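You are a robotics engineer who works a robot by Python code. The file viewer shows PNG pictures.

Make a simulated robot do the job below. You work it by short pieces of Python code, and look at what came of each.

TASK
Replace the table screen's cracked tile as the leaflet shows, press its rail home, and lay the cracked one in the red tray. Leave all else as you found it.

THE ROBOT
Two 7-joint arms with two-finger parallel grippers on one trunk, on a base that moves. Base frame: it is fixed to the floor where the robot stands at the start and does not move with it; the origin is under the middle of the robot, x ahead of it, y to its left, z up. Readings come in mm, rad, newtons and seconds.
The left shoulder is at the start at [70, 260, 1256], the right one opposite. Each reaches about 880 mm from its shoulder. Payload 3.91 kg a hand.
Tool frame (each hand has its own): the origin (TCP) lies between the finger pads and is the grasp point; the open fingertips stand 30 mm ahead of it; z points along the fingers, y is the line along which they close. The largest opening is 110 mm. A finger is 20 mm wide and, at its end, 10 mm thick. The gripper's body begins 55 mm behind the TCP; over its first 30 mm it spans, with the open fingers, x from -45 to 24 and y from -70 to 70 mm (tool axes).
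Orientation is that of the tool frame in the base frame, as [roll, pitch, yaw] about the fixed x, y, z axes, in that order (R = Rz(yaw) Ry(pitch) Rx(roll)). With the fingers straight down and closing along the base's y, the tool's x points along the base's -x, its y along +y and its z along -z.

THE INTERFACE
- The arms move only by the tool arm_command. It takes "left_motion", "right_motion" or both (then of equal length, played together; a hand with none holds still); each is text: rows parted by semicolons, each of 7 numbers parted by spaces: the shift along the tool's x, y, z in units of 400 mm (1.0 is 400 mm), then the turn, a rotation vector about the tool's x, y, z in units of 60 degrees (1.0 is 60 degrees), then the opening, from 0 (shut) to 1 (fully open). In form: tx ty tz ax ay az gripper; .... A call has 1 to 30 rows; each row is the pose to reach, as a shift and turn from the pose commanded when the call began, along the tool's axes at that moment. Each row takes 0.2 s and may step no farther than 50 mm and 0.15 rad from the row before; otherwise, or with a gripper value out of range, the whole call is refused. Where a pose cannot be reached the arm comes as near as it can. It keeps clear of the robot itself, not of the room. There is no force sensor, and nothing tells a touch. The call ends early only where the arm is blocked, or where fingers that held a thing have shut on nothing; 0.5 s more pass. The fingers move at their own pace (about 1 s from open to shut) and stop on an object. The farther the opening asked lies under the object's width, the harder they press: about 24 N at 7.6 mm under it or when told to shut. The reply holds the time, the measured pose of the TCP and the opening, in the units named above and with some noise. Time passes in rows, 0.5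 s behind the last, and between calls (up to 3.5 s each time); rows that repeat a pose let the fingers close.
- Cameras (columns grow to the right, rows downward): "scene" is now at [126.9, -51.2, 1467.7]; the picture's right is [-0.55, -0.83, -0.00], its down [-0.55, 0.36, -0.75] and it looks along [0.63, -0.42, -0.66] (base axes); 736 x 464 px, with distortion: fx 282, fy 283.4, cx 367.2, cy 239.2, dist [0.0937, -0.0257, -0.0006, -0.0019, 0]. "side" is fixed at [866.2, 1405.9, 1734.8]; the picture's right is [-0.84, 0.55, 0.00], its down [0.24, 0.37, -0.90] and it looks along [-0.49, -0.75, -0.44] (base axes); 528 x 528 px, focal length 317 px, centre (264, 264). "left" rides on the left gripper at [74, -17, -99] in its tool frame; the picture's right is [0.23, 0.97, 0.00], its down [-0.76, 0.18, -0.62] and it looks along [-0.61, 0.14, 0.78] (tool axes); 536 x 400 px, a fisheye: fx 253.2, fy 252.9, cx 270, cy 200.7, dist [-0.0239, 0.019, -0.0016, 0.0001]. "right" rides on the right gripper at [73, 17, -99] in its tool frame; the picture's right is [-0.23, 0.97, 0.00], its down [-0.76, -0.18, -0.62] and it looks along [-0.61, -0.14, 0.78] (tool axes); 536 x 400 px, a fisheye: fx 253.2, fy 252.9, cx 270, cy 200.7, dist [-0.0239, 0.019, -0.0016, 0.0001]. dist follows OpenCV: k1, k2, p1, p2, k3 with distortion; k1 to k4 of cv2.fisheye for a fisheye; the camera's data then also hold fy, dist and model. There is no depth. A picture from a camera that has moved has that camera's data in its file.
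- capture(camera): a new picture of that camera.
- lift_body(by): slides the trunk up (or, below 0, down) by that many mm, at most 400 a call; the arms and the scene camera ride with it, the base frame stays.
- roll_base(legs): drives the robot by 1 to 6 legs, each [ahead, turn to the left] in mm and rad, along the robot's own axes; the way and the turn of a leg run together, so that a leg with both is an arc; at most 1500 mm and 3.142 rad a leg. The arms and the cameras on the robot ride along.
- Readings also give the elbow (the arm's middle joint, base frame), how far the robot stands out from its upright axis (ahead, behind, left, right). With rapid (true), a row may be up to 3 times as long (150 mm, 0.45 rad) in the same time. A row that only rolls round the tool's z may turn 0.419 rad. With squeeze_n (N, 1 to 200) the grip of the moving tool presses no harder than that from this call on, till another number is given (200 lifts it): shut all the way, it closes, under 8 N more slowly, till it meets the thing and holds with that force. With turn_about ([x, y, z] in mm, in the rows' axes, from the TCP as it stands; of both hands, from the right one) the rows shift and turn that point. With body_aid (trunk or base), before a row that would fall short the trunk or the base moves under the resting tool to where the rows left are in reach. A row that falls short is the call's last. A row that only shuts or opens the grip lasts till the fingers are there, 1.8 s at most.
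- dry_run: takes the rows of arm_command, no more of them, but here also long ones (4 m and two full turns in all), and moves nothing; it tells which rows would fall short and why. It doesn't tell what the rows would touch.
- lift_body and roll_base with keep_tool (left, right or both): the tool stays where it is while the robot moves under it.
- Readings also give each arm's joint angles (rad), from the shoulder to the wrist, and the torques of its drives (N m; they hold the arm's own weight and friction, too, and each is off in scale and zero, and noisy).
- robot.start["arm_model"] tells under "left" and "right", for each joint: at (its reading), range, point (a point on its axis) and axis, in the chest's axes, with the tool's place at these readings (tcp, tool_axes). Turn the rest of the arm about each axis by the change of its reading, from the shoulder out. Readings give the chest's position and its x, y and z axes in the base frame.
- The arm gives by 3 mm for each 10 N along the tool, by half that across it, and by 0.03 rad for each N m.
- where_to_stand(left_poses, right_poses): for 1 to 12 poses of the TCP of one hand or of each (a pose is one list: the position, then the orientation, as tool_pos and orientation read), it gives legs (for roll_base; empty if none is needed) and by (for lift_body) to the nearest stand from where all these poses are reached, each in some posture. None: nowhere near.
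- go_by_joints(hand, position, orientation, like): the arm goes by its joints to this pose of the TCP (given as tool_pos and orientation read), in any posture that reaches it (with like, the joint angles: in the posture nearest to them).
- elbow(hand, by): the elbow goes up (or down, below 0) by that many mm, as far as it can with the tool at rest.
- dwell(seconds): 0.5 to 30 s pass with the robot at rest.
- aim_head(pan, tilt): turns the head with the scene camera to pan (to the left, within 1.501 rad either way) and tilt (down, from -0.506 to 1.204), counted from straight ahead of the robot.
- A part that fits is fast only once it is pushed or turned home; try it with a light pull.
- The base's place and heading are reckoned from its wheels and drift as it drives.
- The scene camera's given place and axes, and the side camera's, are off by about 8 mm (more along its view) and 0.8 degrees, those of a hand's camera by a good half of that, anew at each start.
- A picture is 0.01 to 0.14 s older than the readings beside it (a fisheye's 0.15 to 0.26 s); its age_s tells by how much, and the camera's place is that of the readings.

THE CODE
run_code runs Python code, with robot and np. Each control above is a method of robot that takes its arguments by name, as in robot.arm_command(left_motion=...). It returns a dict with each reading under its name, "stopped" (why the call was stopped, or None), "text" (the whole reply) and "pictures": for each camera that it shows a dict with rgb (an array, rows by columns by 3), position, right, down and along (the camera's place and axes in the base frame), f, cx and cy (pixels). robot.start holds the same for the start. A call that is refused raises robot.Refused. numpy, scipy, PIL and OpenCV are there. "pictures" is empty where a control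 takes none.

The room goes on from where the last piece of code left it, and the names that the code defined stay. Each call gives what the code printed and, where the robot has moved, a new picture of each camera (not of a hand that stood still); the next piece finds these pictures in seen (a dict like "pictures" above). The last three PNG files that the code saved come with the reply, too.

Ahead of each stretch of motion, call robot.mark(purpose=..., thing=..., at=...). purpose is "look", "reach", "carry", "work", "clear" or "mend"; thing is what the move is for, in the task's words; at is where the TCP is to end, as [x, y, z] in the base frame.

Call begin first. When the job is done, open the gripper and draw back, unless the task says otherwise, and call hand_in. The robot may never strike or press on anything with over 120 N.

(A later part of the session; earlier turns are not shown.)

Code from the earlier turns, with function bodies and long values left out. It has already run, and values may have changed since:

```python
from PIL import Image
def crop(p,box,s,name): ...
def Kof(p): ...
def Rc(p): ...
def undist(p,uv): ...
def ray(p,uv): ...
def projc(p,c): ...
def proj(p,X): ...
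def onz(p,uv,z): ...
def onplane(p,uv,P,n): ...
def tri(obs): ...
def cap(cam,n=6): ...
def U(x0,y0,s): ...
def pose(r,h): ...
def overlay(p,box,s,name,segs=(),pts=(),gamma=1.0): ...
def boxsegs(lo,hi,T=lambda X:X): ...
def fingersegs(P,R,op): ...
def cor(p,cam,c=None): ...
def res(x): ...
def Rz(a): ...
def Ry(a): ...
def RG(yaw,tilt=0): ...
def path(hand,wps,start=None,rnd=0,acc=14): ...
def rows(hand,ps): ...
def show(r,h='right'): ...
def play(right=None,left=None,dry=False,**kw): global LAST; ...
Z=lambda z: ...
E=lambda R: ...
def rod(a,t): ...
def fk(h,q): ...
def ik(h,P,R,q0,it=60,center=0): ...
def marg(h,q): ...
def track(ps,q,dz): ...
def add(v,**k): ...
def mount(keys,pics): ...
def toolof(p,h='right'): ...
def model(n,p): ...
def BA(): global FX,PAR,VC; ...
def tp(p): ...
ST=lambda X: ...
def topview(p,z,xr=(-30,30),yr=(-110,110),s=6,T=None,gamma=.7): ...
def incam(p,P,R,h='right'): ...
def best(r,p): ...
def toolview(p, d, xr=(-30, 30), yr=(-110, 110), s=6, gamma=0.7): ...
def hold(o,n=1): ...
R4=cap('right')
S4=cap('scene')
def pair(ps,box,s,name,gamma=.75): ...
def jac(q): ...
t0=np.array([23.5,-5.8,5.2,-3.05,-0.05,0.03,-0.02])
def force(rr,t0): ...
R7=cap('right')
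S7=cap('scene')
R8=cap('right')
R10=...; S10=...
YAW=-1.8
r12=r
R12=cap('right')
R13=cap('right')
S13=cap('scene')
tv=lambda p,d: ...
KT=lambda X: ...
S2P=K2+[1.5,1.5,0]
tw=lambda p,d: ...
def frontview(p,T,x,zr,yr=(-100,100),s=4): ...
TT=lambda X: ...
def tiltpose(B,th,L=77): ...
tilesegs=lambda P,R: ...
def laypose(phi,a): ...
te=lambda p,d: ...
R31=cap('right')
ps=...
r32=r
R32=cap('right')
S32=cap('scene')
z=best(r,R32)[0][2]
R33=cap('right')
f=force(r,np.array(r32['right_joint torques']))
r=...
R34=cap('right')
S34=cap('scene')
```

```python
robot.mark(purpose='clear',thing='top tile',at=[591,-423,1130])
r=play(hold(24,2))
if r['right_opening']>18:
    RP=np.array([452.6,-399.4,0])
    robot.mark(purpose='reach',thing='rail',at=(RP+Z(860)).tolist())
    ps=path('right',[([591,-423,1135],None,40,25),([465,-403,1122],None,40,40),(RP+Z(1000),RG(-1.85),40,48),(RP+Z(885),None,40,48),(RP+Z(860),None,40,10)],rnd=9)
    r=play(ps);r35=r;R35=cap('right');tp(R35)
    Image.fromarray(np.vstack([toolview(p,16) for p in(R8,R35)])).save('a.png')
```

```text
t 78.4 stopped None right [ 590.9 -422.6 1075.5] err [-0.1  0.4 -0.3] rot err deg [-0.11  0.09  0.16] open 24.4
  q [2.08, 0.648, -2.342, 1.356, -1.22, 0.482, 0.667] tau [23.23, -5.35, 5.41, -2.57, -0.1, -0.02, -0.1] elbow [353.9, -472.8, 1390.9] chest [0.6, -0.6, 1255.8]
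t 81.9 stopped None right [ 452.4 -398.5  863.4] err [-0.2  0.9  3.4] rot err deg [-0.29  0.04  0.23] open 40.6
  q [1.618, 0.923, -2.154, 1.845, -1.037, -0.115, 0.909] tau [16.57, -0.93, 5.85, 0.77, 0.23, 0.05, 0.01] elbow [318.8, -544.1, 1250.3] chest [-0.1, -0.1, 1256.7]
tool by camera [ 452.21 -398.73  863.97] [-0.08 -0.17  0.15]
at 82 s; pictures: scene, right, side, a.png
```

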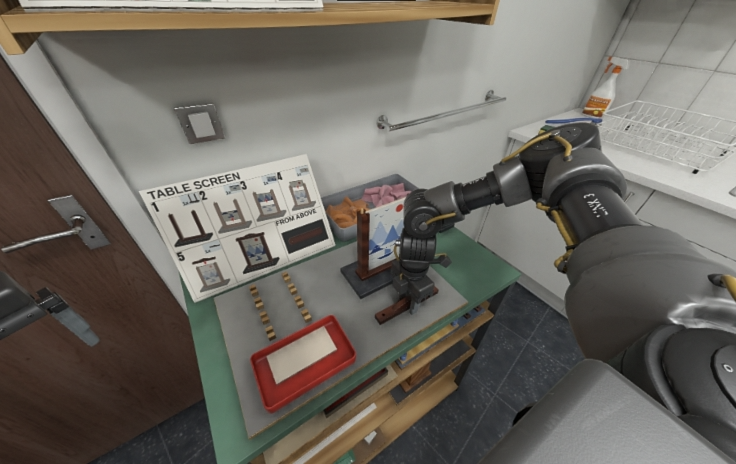

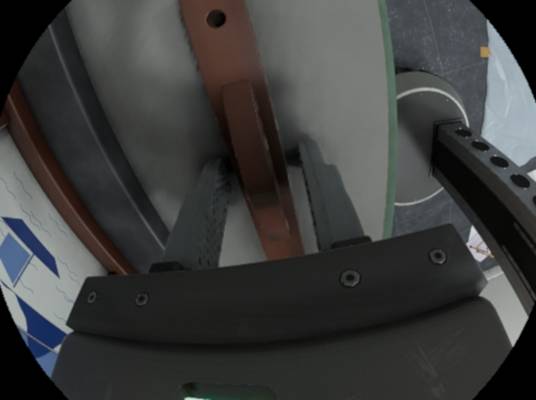

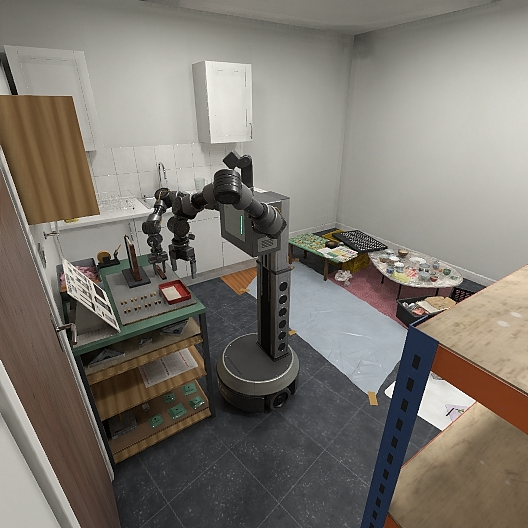

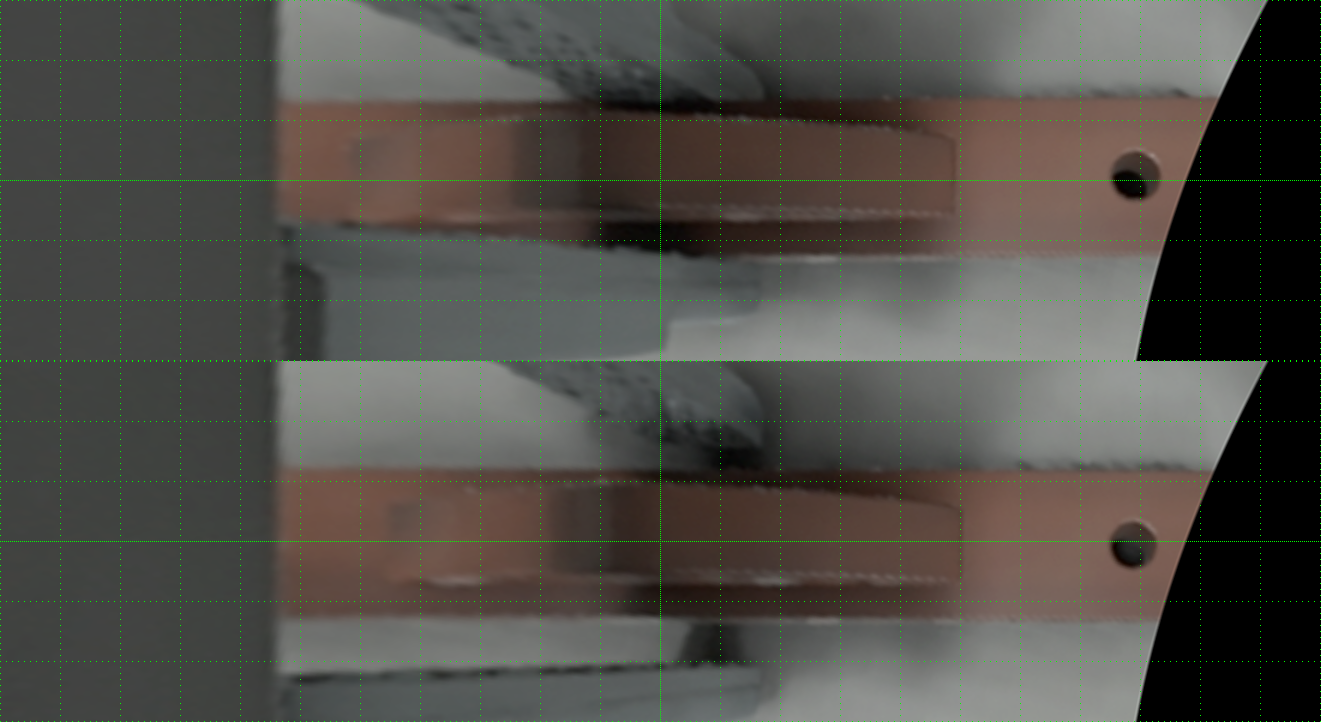

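```python
p=RP+[0,-.6,856.8];R=RG(-2.1)
r=play([[p,R,40]]);r36=r;R36=cap('right');tp(R36);f=force(r,np.array(r35['right_joint torques']))
if f[2]>-6:
    r=play(hold(0,4));r37=r;R37=cap('right');tp(R37);force(r,np.array(r35['right_joint torques']))
    Image.fromarray(np.vstack([toolview(p,16) for p in(R8,R36,R37)])).save('a.png')
```

```text
t 82.5 stopped None right [ 452.4 -398.6  863.4] err [-0.2  1.4  6.6] rot err deg [-0.06 -0.03  0.14] open 40.7
  q [1.613, 0.922, -2.152, 1.836, -1.035, -0.112, 0.909] tau [14.02, -1.66, 3.87, 1.39, 0.72, 0.21, 0.06] elbow [319.4, -544.8, 1251.2] chest [-1.2, 0.2, 1255.7]
tool by camera [ 451.04 -398.73  864.31] [-0.04 -0.14 -0.07]
force by hand [ 0.27  1.82 -8.82]
at 82 s; pictures: scene, side
```

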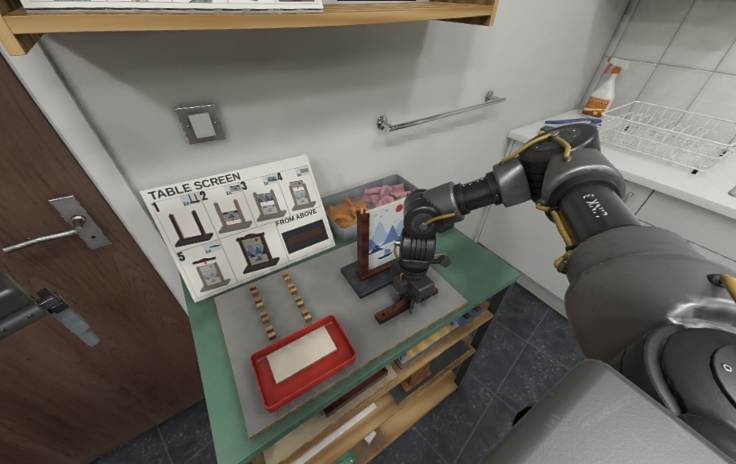

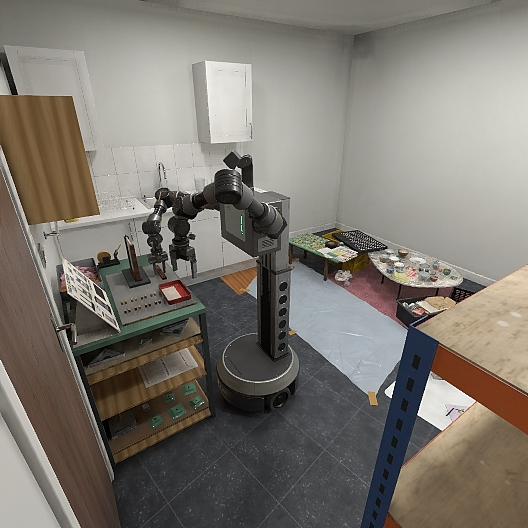

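```python
p=RP+[0,0,863.3];R=RG(-2.1)
r=play([[p,R,40],[p,R,40]]+[[p,R,0]]*4);r37=r;R37=cap('right');tp(R37);force(r,np.array(r35['right_joint torques']))
robot.mark(purpose='carry',thing='rail',at=[591,-423,1106])
r=play(path('right',[(RP+Z(885),None,0,10)]));r38=r;R38=cap('right')
Image.fromarray(np.vstack([toolview(R4,18),toolview(R37,20),toolview(R38,20)])).save('a.png')
```

```text
t 84.3 stopped None right [ 451.9 -398.2  863.6] err [-0.7  1.2  0.3] rot err deg [-0.17  0.04 -0.09] open 25.1
  q [1.614, 0.925, -2.149, 1.847, -1.04, -0.117, 0.918] tau [18.41, -0.91, 5.77, 0.47, 0.01, 0.11, -0.1] elbow [317.5, -545.7, 1252.8] chest [-0.4, -0.2, 1255.9]
tool by camera [ 451.52 -398.95  864.95] [-0.07 -0.09 -0.27]
force by hand [-0.49 -0.67  3.48]
t 85.3 stopped None right [ 452.4 -398.5  885. ] err [-0.2  0.9  0. ] rot err deg [-0.17  0.04 -0.09] open 25.1
  q [1.663, 0.944, -2.133, 1.883, -1.091, -0.094, 0.939] tau [19.16, -1.7, 6.55, 0.54, -0.12, 0.01, 0.02] elbow [314.6, -551.9, 1261.0] chest [-0.3, -0.2, 1255.9]
at 85 s; pictures: scene, right, side, a.png
```

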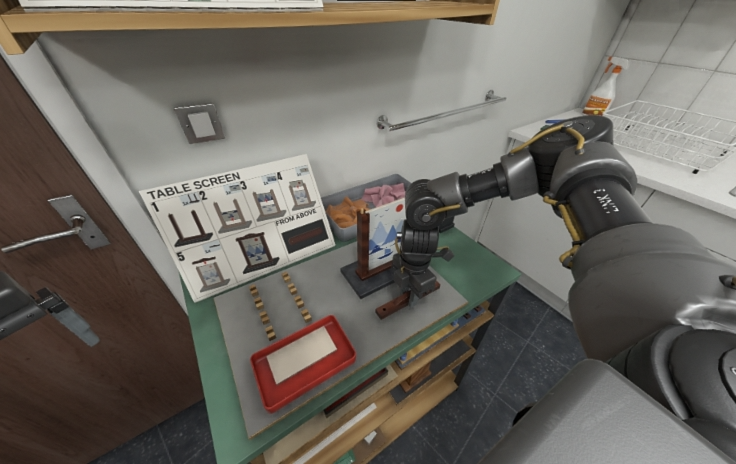

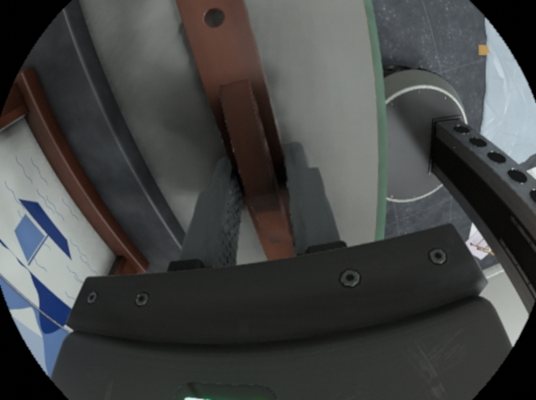

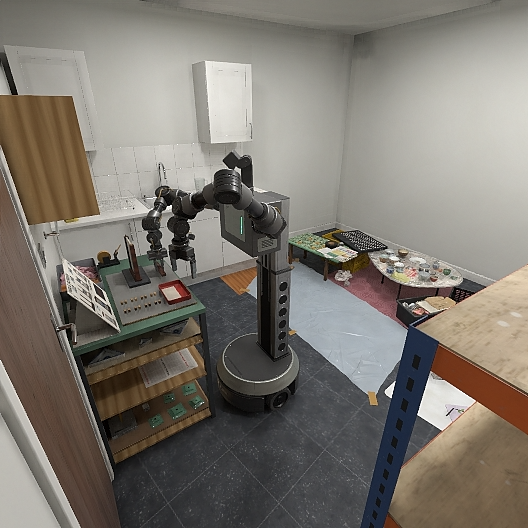

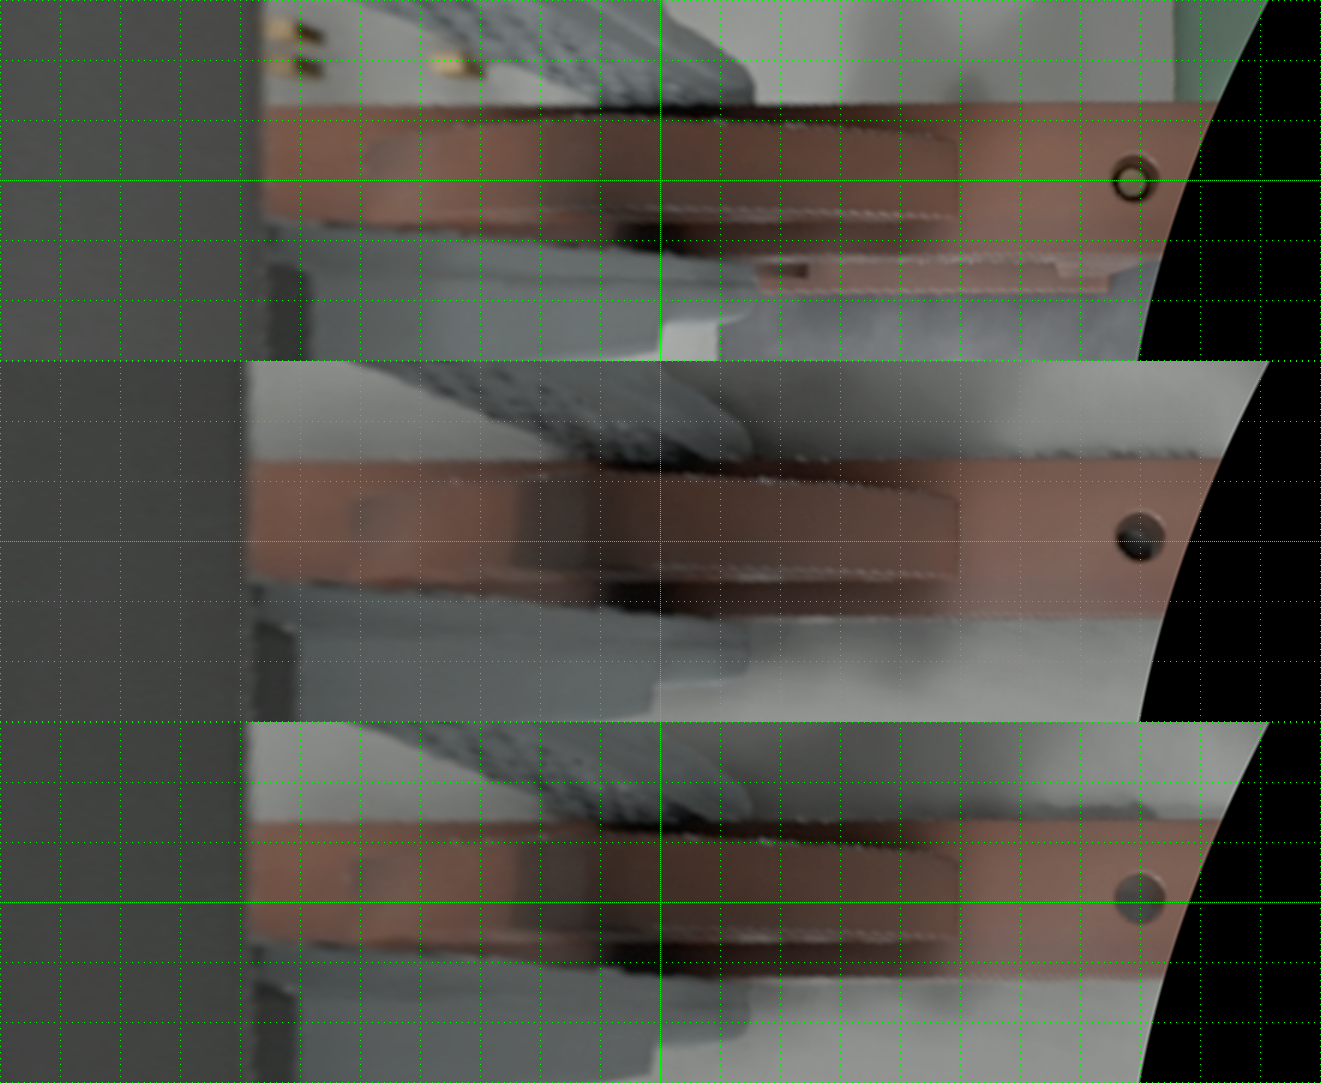

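```python
ps=path('right',[(RP+Z(1000),None,0,45),([468,-404,1140],RG(YAW-.05),0,48),([582,-422,1148],None,0,42),([590.8,-423.1,1143],None,0,12),([590.8,-423.1,1116],None,0,9)],rnd=6)
play(ps,dry=True)
r=play(ps);r39=r;R39=cap('right',10);tp(R39);S39=cap('scene');z=best(r,R39)[0][2]
th_=lambda p,d:toolview(p,d,xr=(-20,16),yr=(-92,-60),s=15,gamma=.5)
Image.fromarray(np.vstack([np.hstack([th_(R4,18),th_(R7,15),th_(R39,17)]),np.hstack([th_(R10,1115.8-1080),th_(R38,z-1080),th_(R39,z-1080)])])).save('a.png')
Image.fromarray(np.vstack([toolview(p,z-858,xr=(-70,10),yr=(-130,130),s=5,gamma=.6) for p,z in((R4,1102),(R7,1104),(R39,z))])).save('b.png')
pair([S7,S39],(350,160,430,240),9,'c.png')
```

```text
15 rows: every row is in reach
t 88.7 stopped None right [ 591.8 -422.4 1116.3] err [1.  0.7 0.3] rot err deg [-0.17  0.04 -0.34] open 25.1
  q [2.164, 0.614, -2.388, 1.332, -1.253, 0.562, 0.646] tau [24.38, -5.03, 5.86, -2.85, 0.1, -0.15, 0.07] elbow [349.4, -459.3, 1419.2] chest [-0.0, -0.3, 1256.3]
tool by camera [ 589.89 -422.45 1117.13] [-0.08 -0.04 -0.24]
at 89 s; pictures: scene, right, side, a.png, b.png, c.png
```

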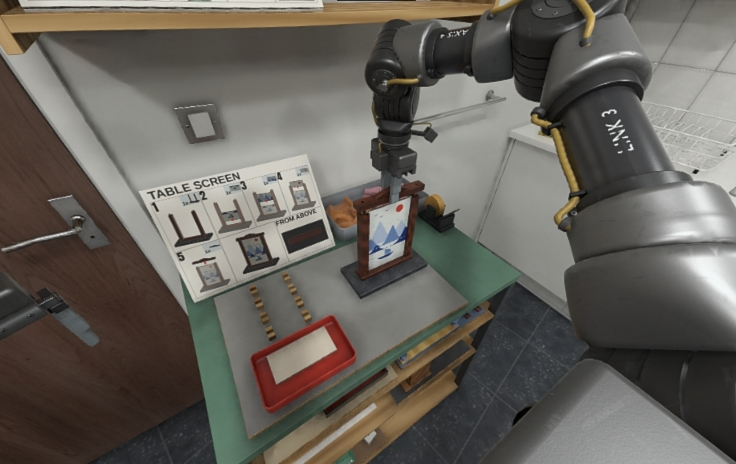

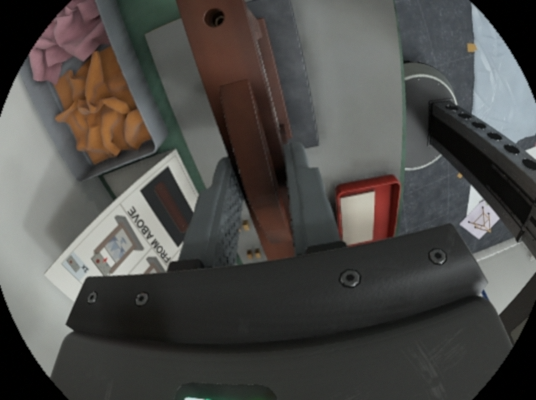

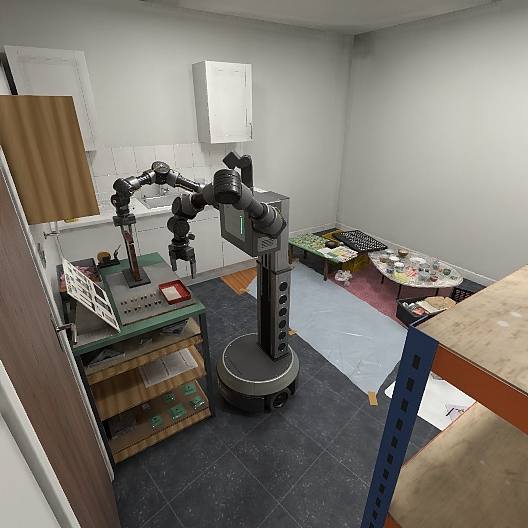

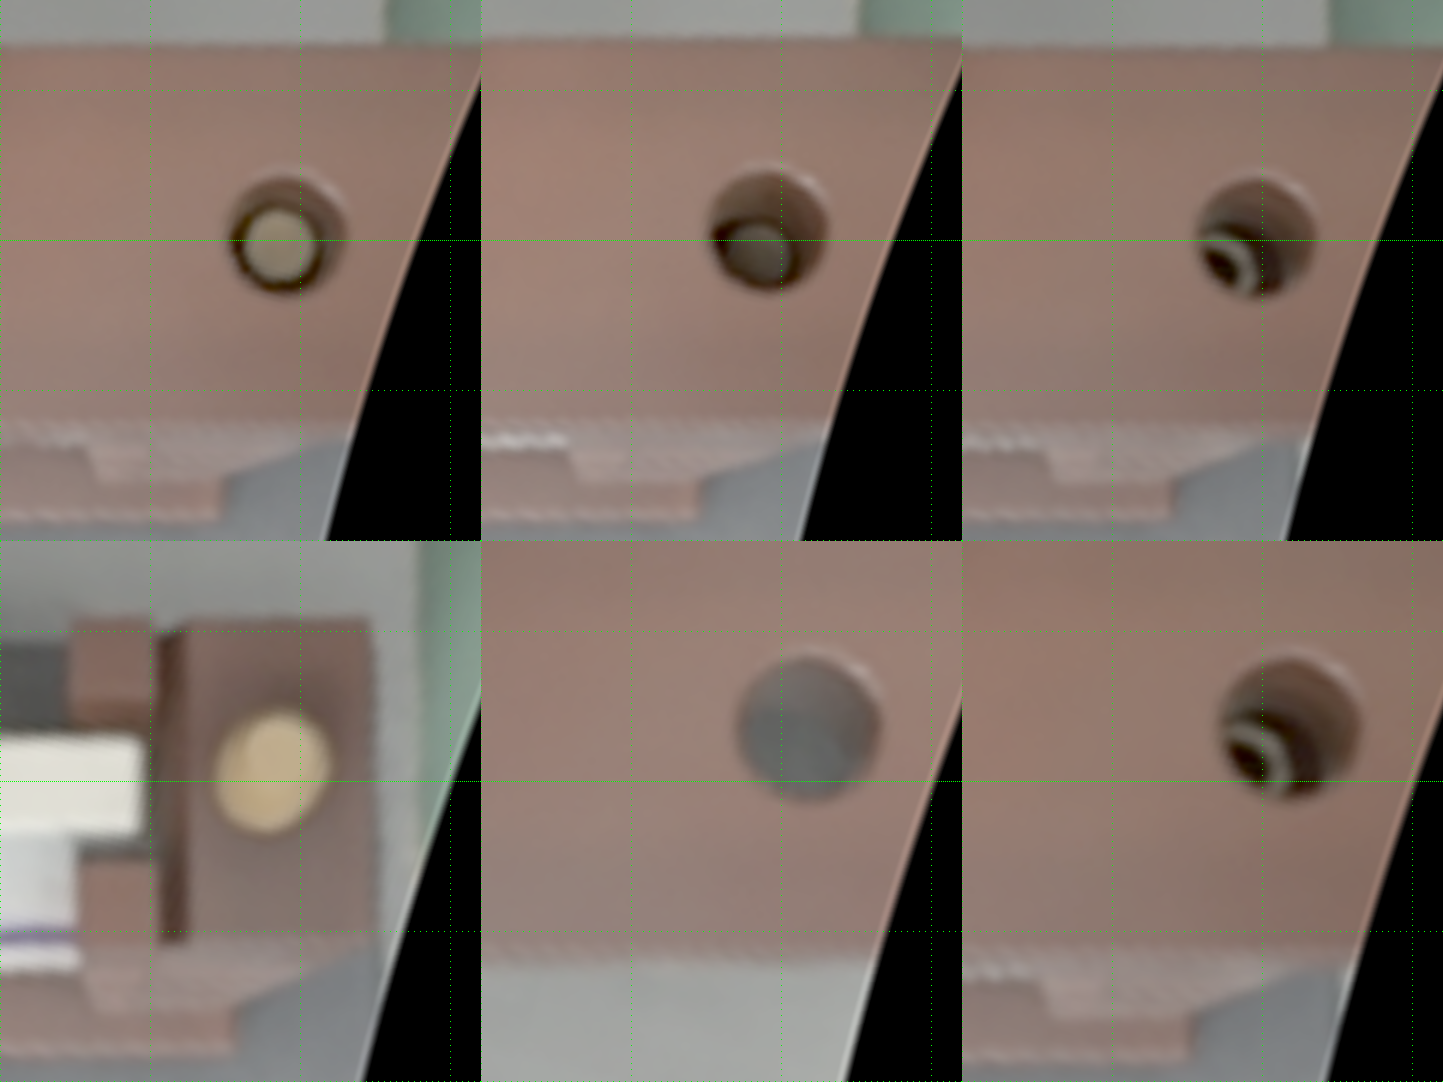

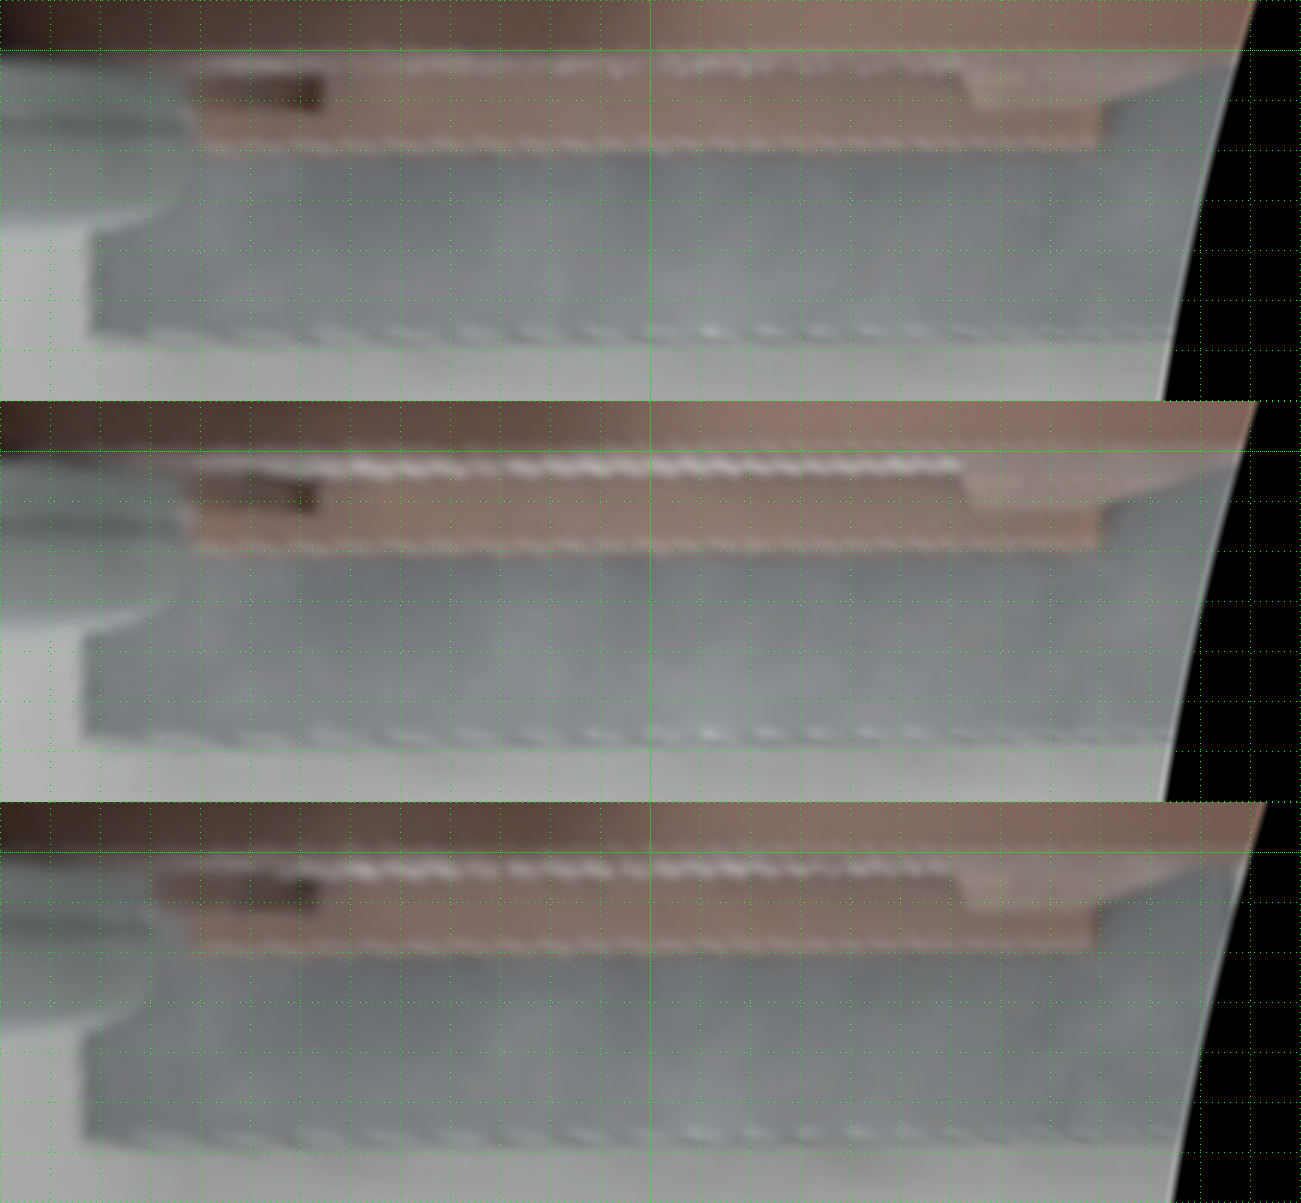

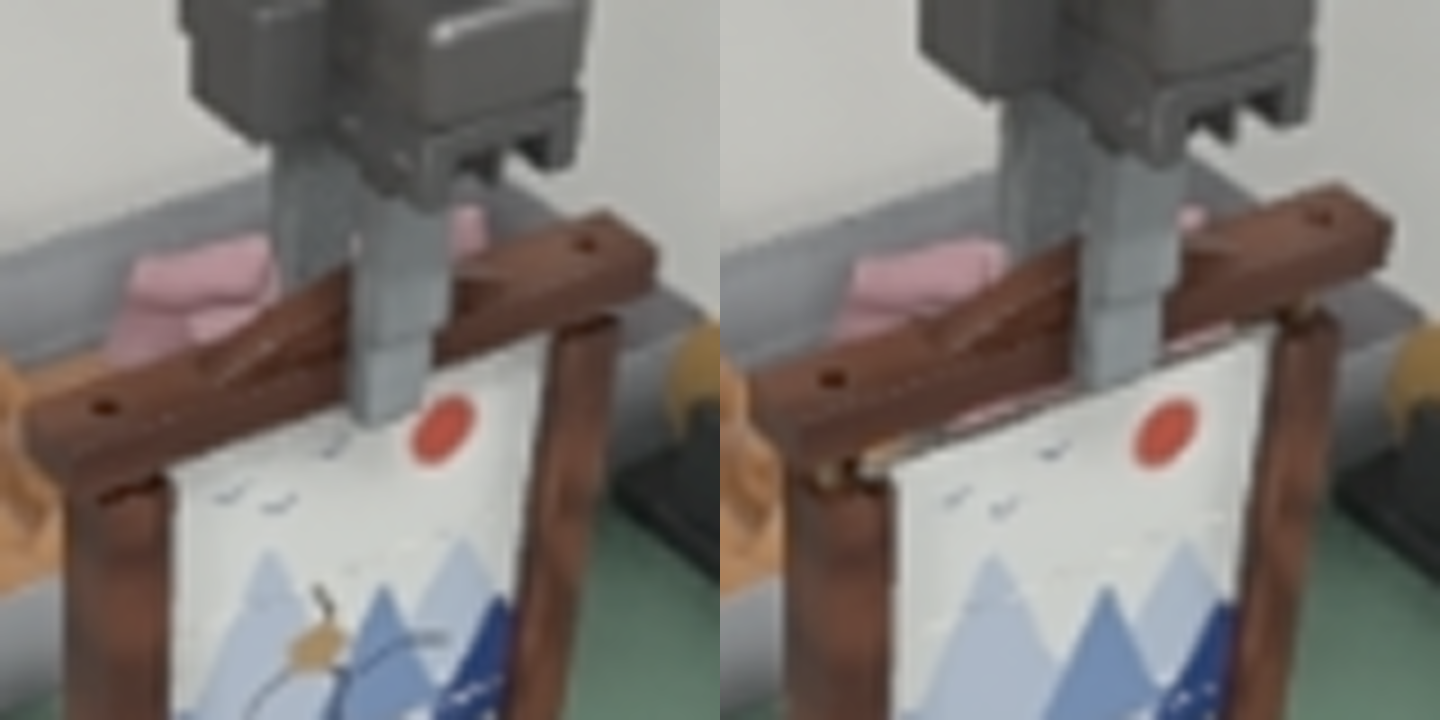

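```python
r=play(path('right',[([591.3,-423.0,1113],RG(YAW+.1),0,3),([591.3,-423.0,1105],None,0,3)]));r40=r;R40=cap('right',10);tp(R40);S40=cap('scene')
force(r,np.array(r39['right_joint torques']))
Image.fromarray(np.hstack([th_(R4,18),th_(R39,17),th_(R40,17)])).save('a.png')
pair([S4,S40],(350,160,430,240),9,'c.png')
```

```text
t 90.0 stopped None right [ 591.7 -422.7 1105.7] err [0.4 0.3 0.7] rot err deg [ 0.17 -0.1   0.03] open 25.1
  q [2.145, 0.625, -2.381, 1.34, -1.237, 0.545, 0.649] tau [23.07, -4.57, 4.88, -3.04, -0.35, -0.33, 0.05] elbow [348.4, -465.5, 1410.4] chest [-0.2, 0.2, 1256.3]
tool by camera [ 590.01 -422.98 1108.29] [ 0.14 -0.29  0.08]
force by hand [-0.8  -1.72 -1.5 ]
at 90 s; pictures: scene, right, side, a.png, c.png
```

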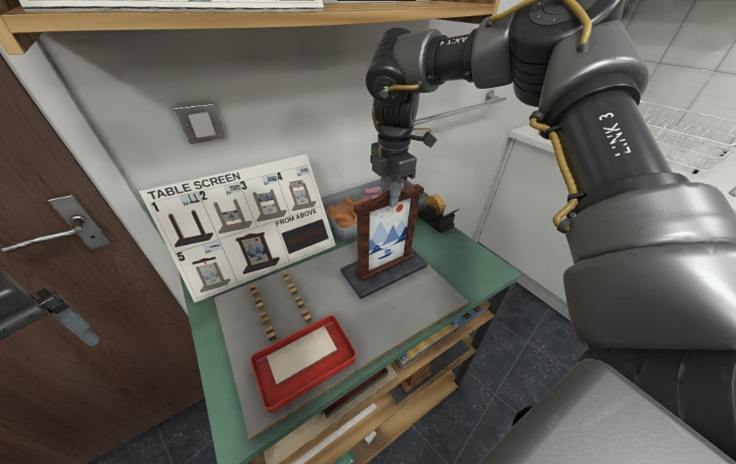

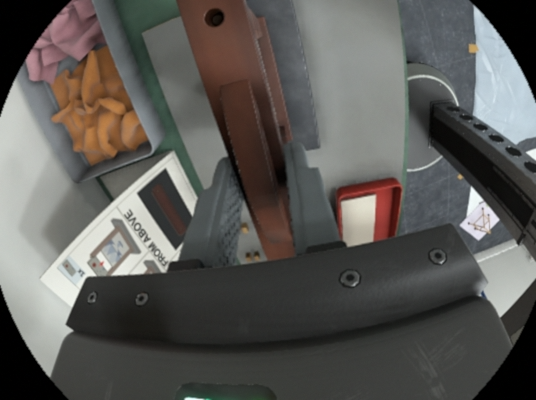

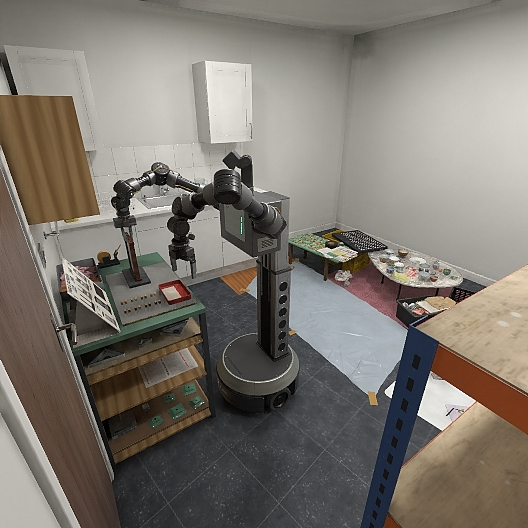

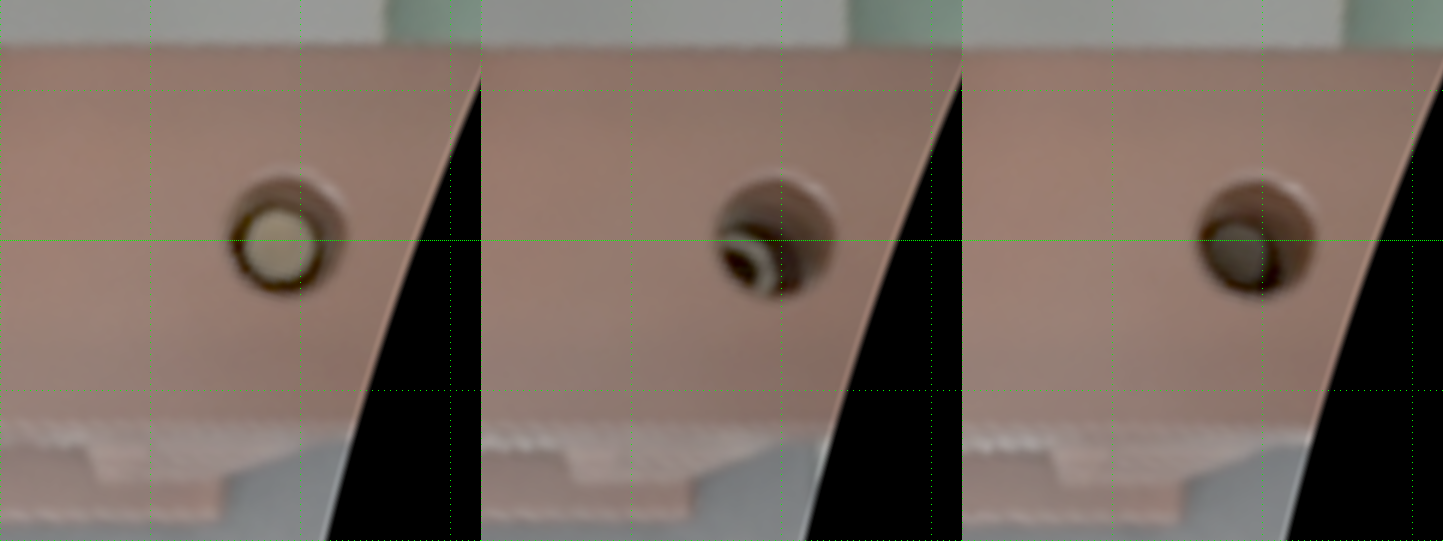

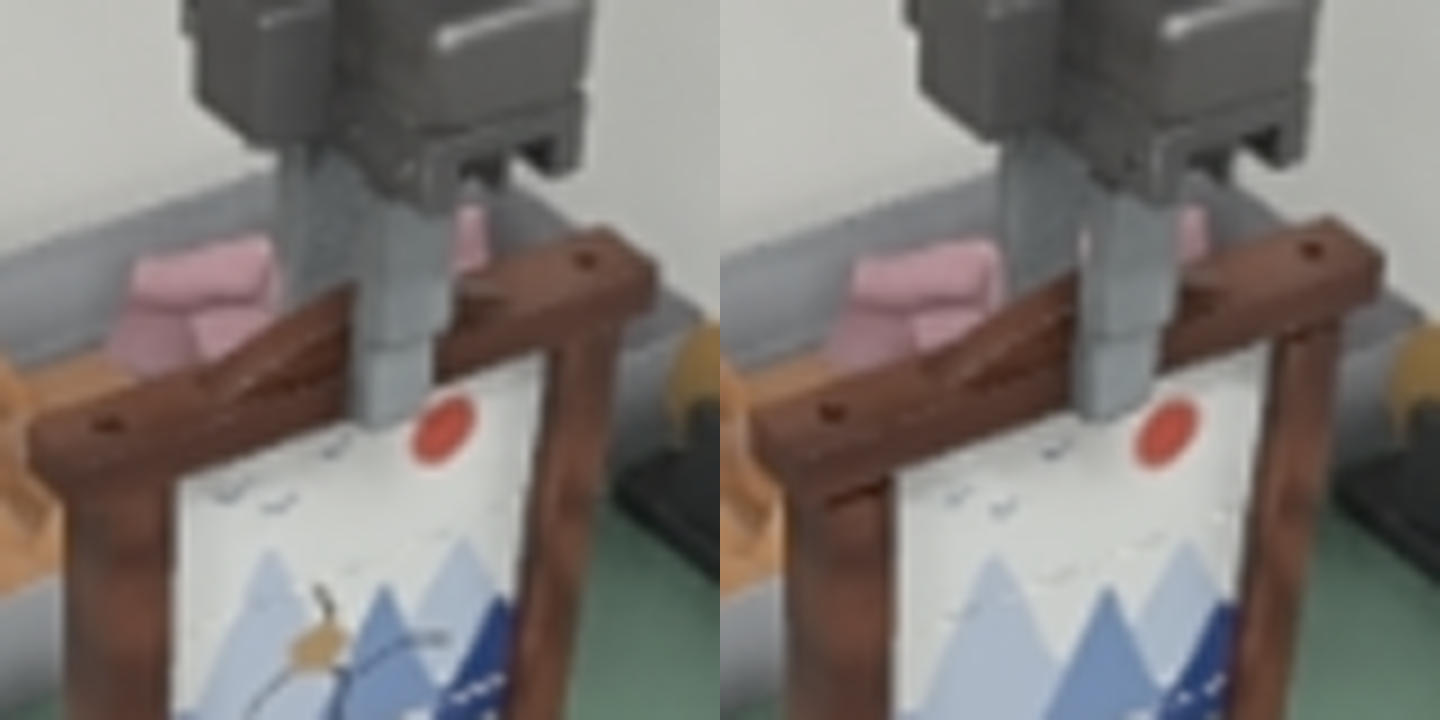

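```python
robot.mark(purpose='work',thing='rail',at=[591,-423,1101])
r=play(path('right',[([591.5,-422.5,1101],RG(YAW),0,3),([591.5,-422.5,1093],None,0,3)])+[[np.array([591.5,-422.5,1093]),RG(YAW),0]]);r41=r;R41=cap('right',10);tp(R41);S41=cap('scene')
force(r,t0)
Image.fromarray(np.hstack([th_(R4,18),th_(R40,17),th_(R41,17)])).save('a.png')
Image.fromarray(np.vstack([toolview(p,17) for p in(R40,R41)])).save('b.png')
pair([S4,S41],(350,160,430,240),9,'c.png')
```

```text
t 91.3 stopped None right [ 592.5 -423.1 1100.1] err [ 1.  -0.6  7.1] rot err deg [-0.13 -0.37  0.07] open 25.1
  q [2.131, 0.627, -2.375, 1.339, -1.229, 0.531, 0.653] tau [14.28, -4.51, 2.9, 0.13, -0.13, 0.46, -0.07] elbow [352.0, -464.8, 1405.2] chest [-1.1, 0.6, 1256.1]
tool by camera [ 590.   -422.23 1102.5 ] [-0.13 -0.47  0.1 ]
force by hand [ -1.38   1.72 -16.66]
at 91 s; pictures: scene, right, side, a.png, b.png, c.png
```

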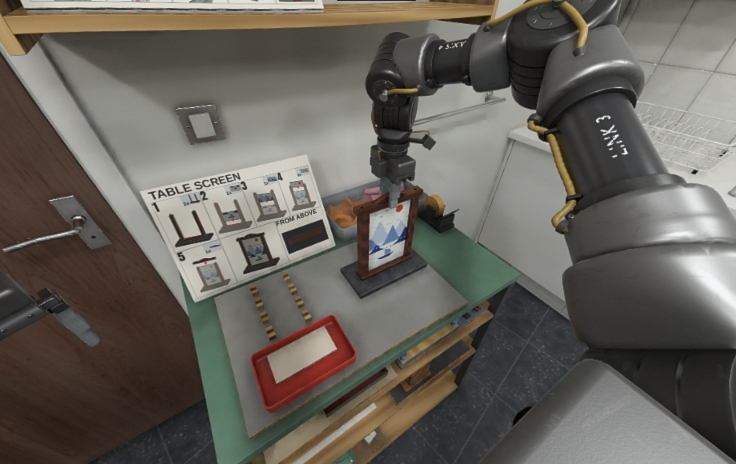

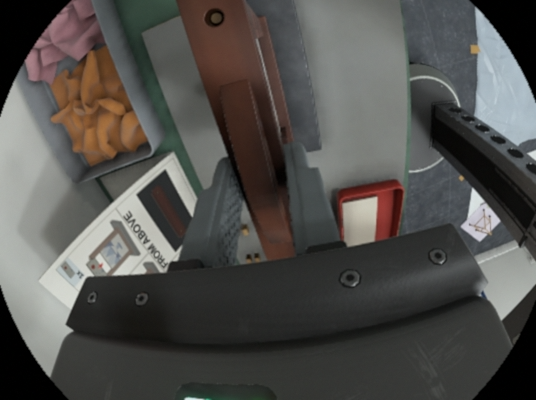

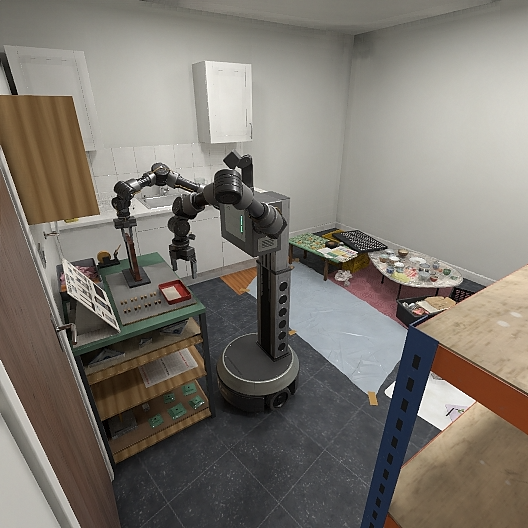

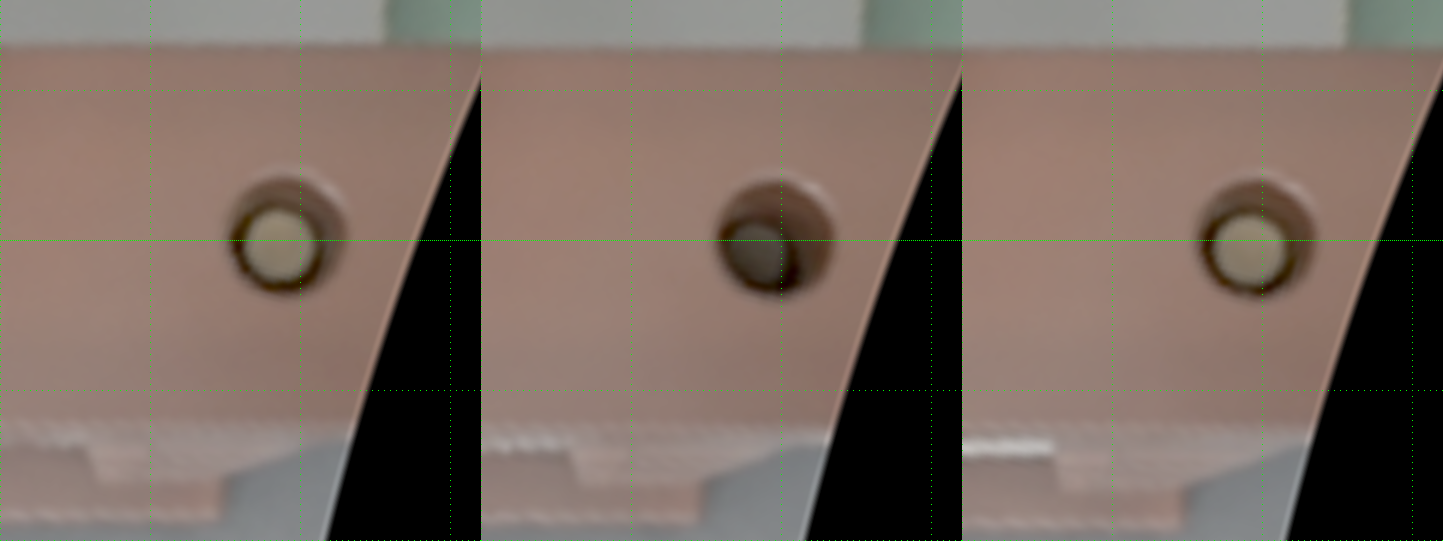

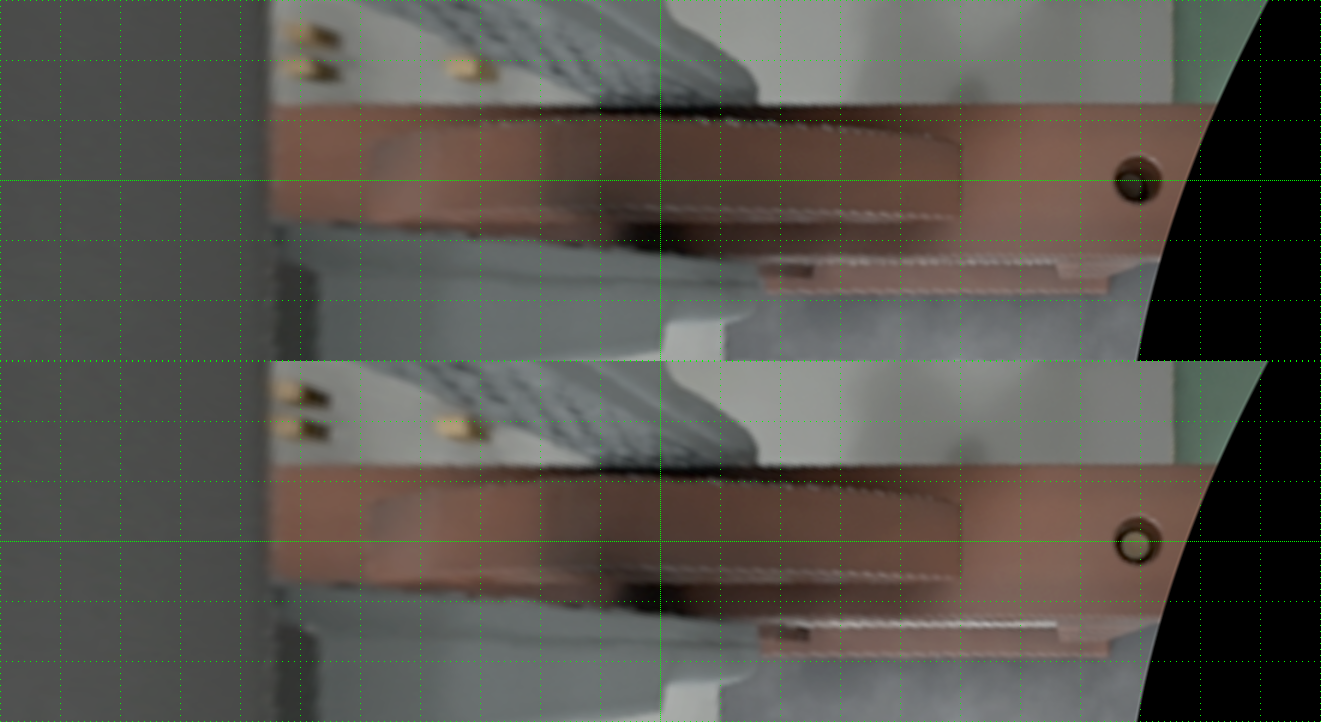

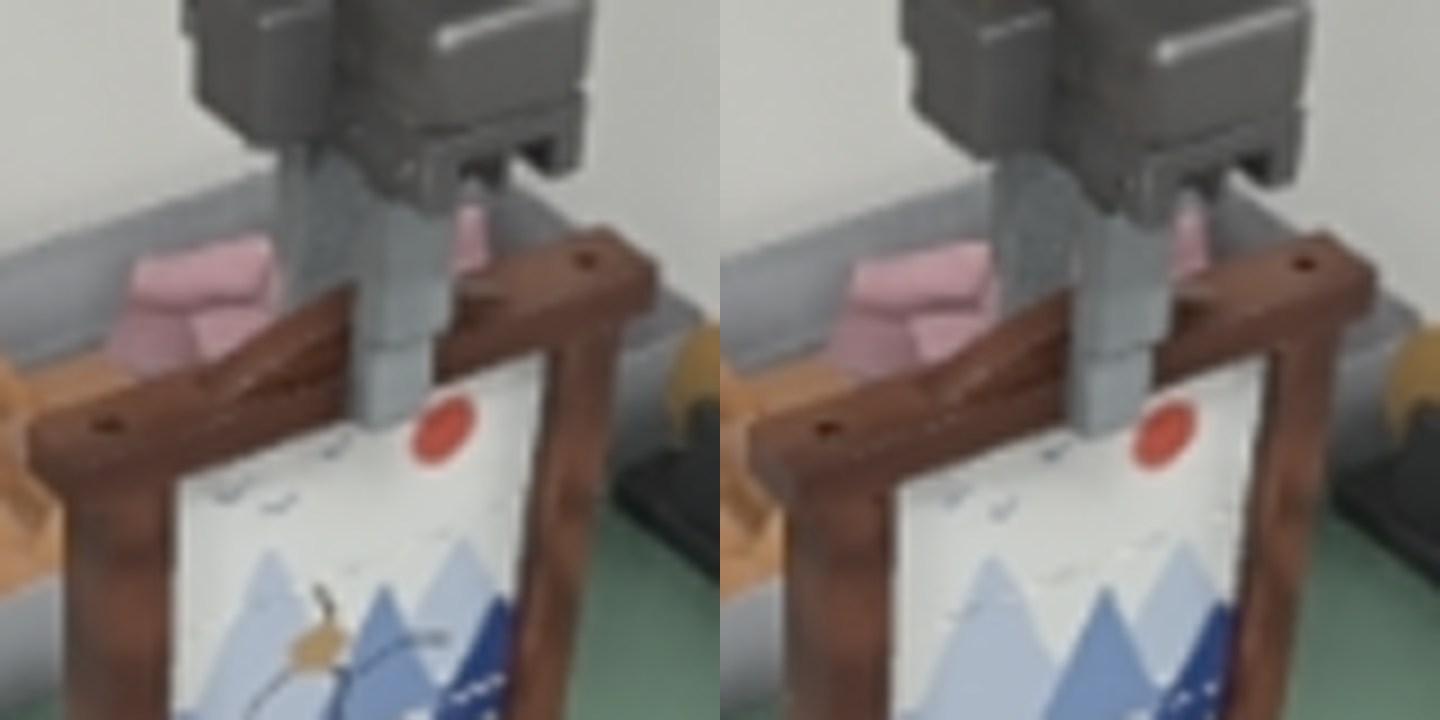

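```python
p=np.array([591.5,-422.6,1089.5]);R=RG(YAW)
r=play([[p+Z(1.5),R,0],[p,R,0],[p,R,0]]);r42=r;R42=cap('right',10);tp(R42);force(r,t0)
Image.fromarray(np.vstack([toolview(q,17) for q in(R41,R42)])).save('b.png')
z0=best(r,R42)[0][2];print(z0)
r=play(path('right',[([591.3,-422.8,1100],None,0,5),([591.3,-422.8,min(z0,1101)+2.4],None,0,1.5)]));r43=r;R43=cap('right',10);tp(R43);force(r,t0);S43=cap('scene')
Image.fromarray(np.hstack([th_(R4,18),th_(R42,17),th_(R43,17)])).save('a.png')
pair([S4,S43],(350,160,430,240),9,'c.png')
```

```text
t 92.0 stopped None right [ 591.6 -422.5 1099.6] err [ 0.1  0.1 10.1] rot err deg [-0.13 -0.49  0.07] open 25.9
  q [2.128, 0.63, -2.374, 1.344, -1.225, 0.524, 0.656] tau [11.68, -3.4, 2.4, 0.29, -0.04, 0.39, 0.08] elbow [351.3, -467.5, 1405.0] chest [-1.2, 0.8, 1255.9]
tool by camera [ 590.82 -421.2  1100.03] [-0.23 -0.67  0.1 ]
force by hand [ -0.76   1.49 -21.01]
1099.7727746938294
t 92.9 stopped None right [ 591.8 -422.5 1099.6] err [ 0.5   0.3  -2.57] rot err deg [-0.12 -0.03  0.18] open 25.2
  q [2.133, 0.632, -2.37, 1.349, -1.234, 0.525, 0.656] tau [27.71, -4.65, 5.64, -4.97, -0.49, -0.6, 0.02] elbow [352.8, -464.6, 1406.5] chest [0.0, 0.4, 1256.4]
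tool by camera [ 590.71 -421.24 1099.33] [-0.03 -0.18  0.17]
force by hand [ 0.35 -3.48  7.93]
at 93 s; pictures: scene, side, b.png, a.png, c.png
```

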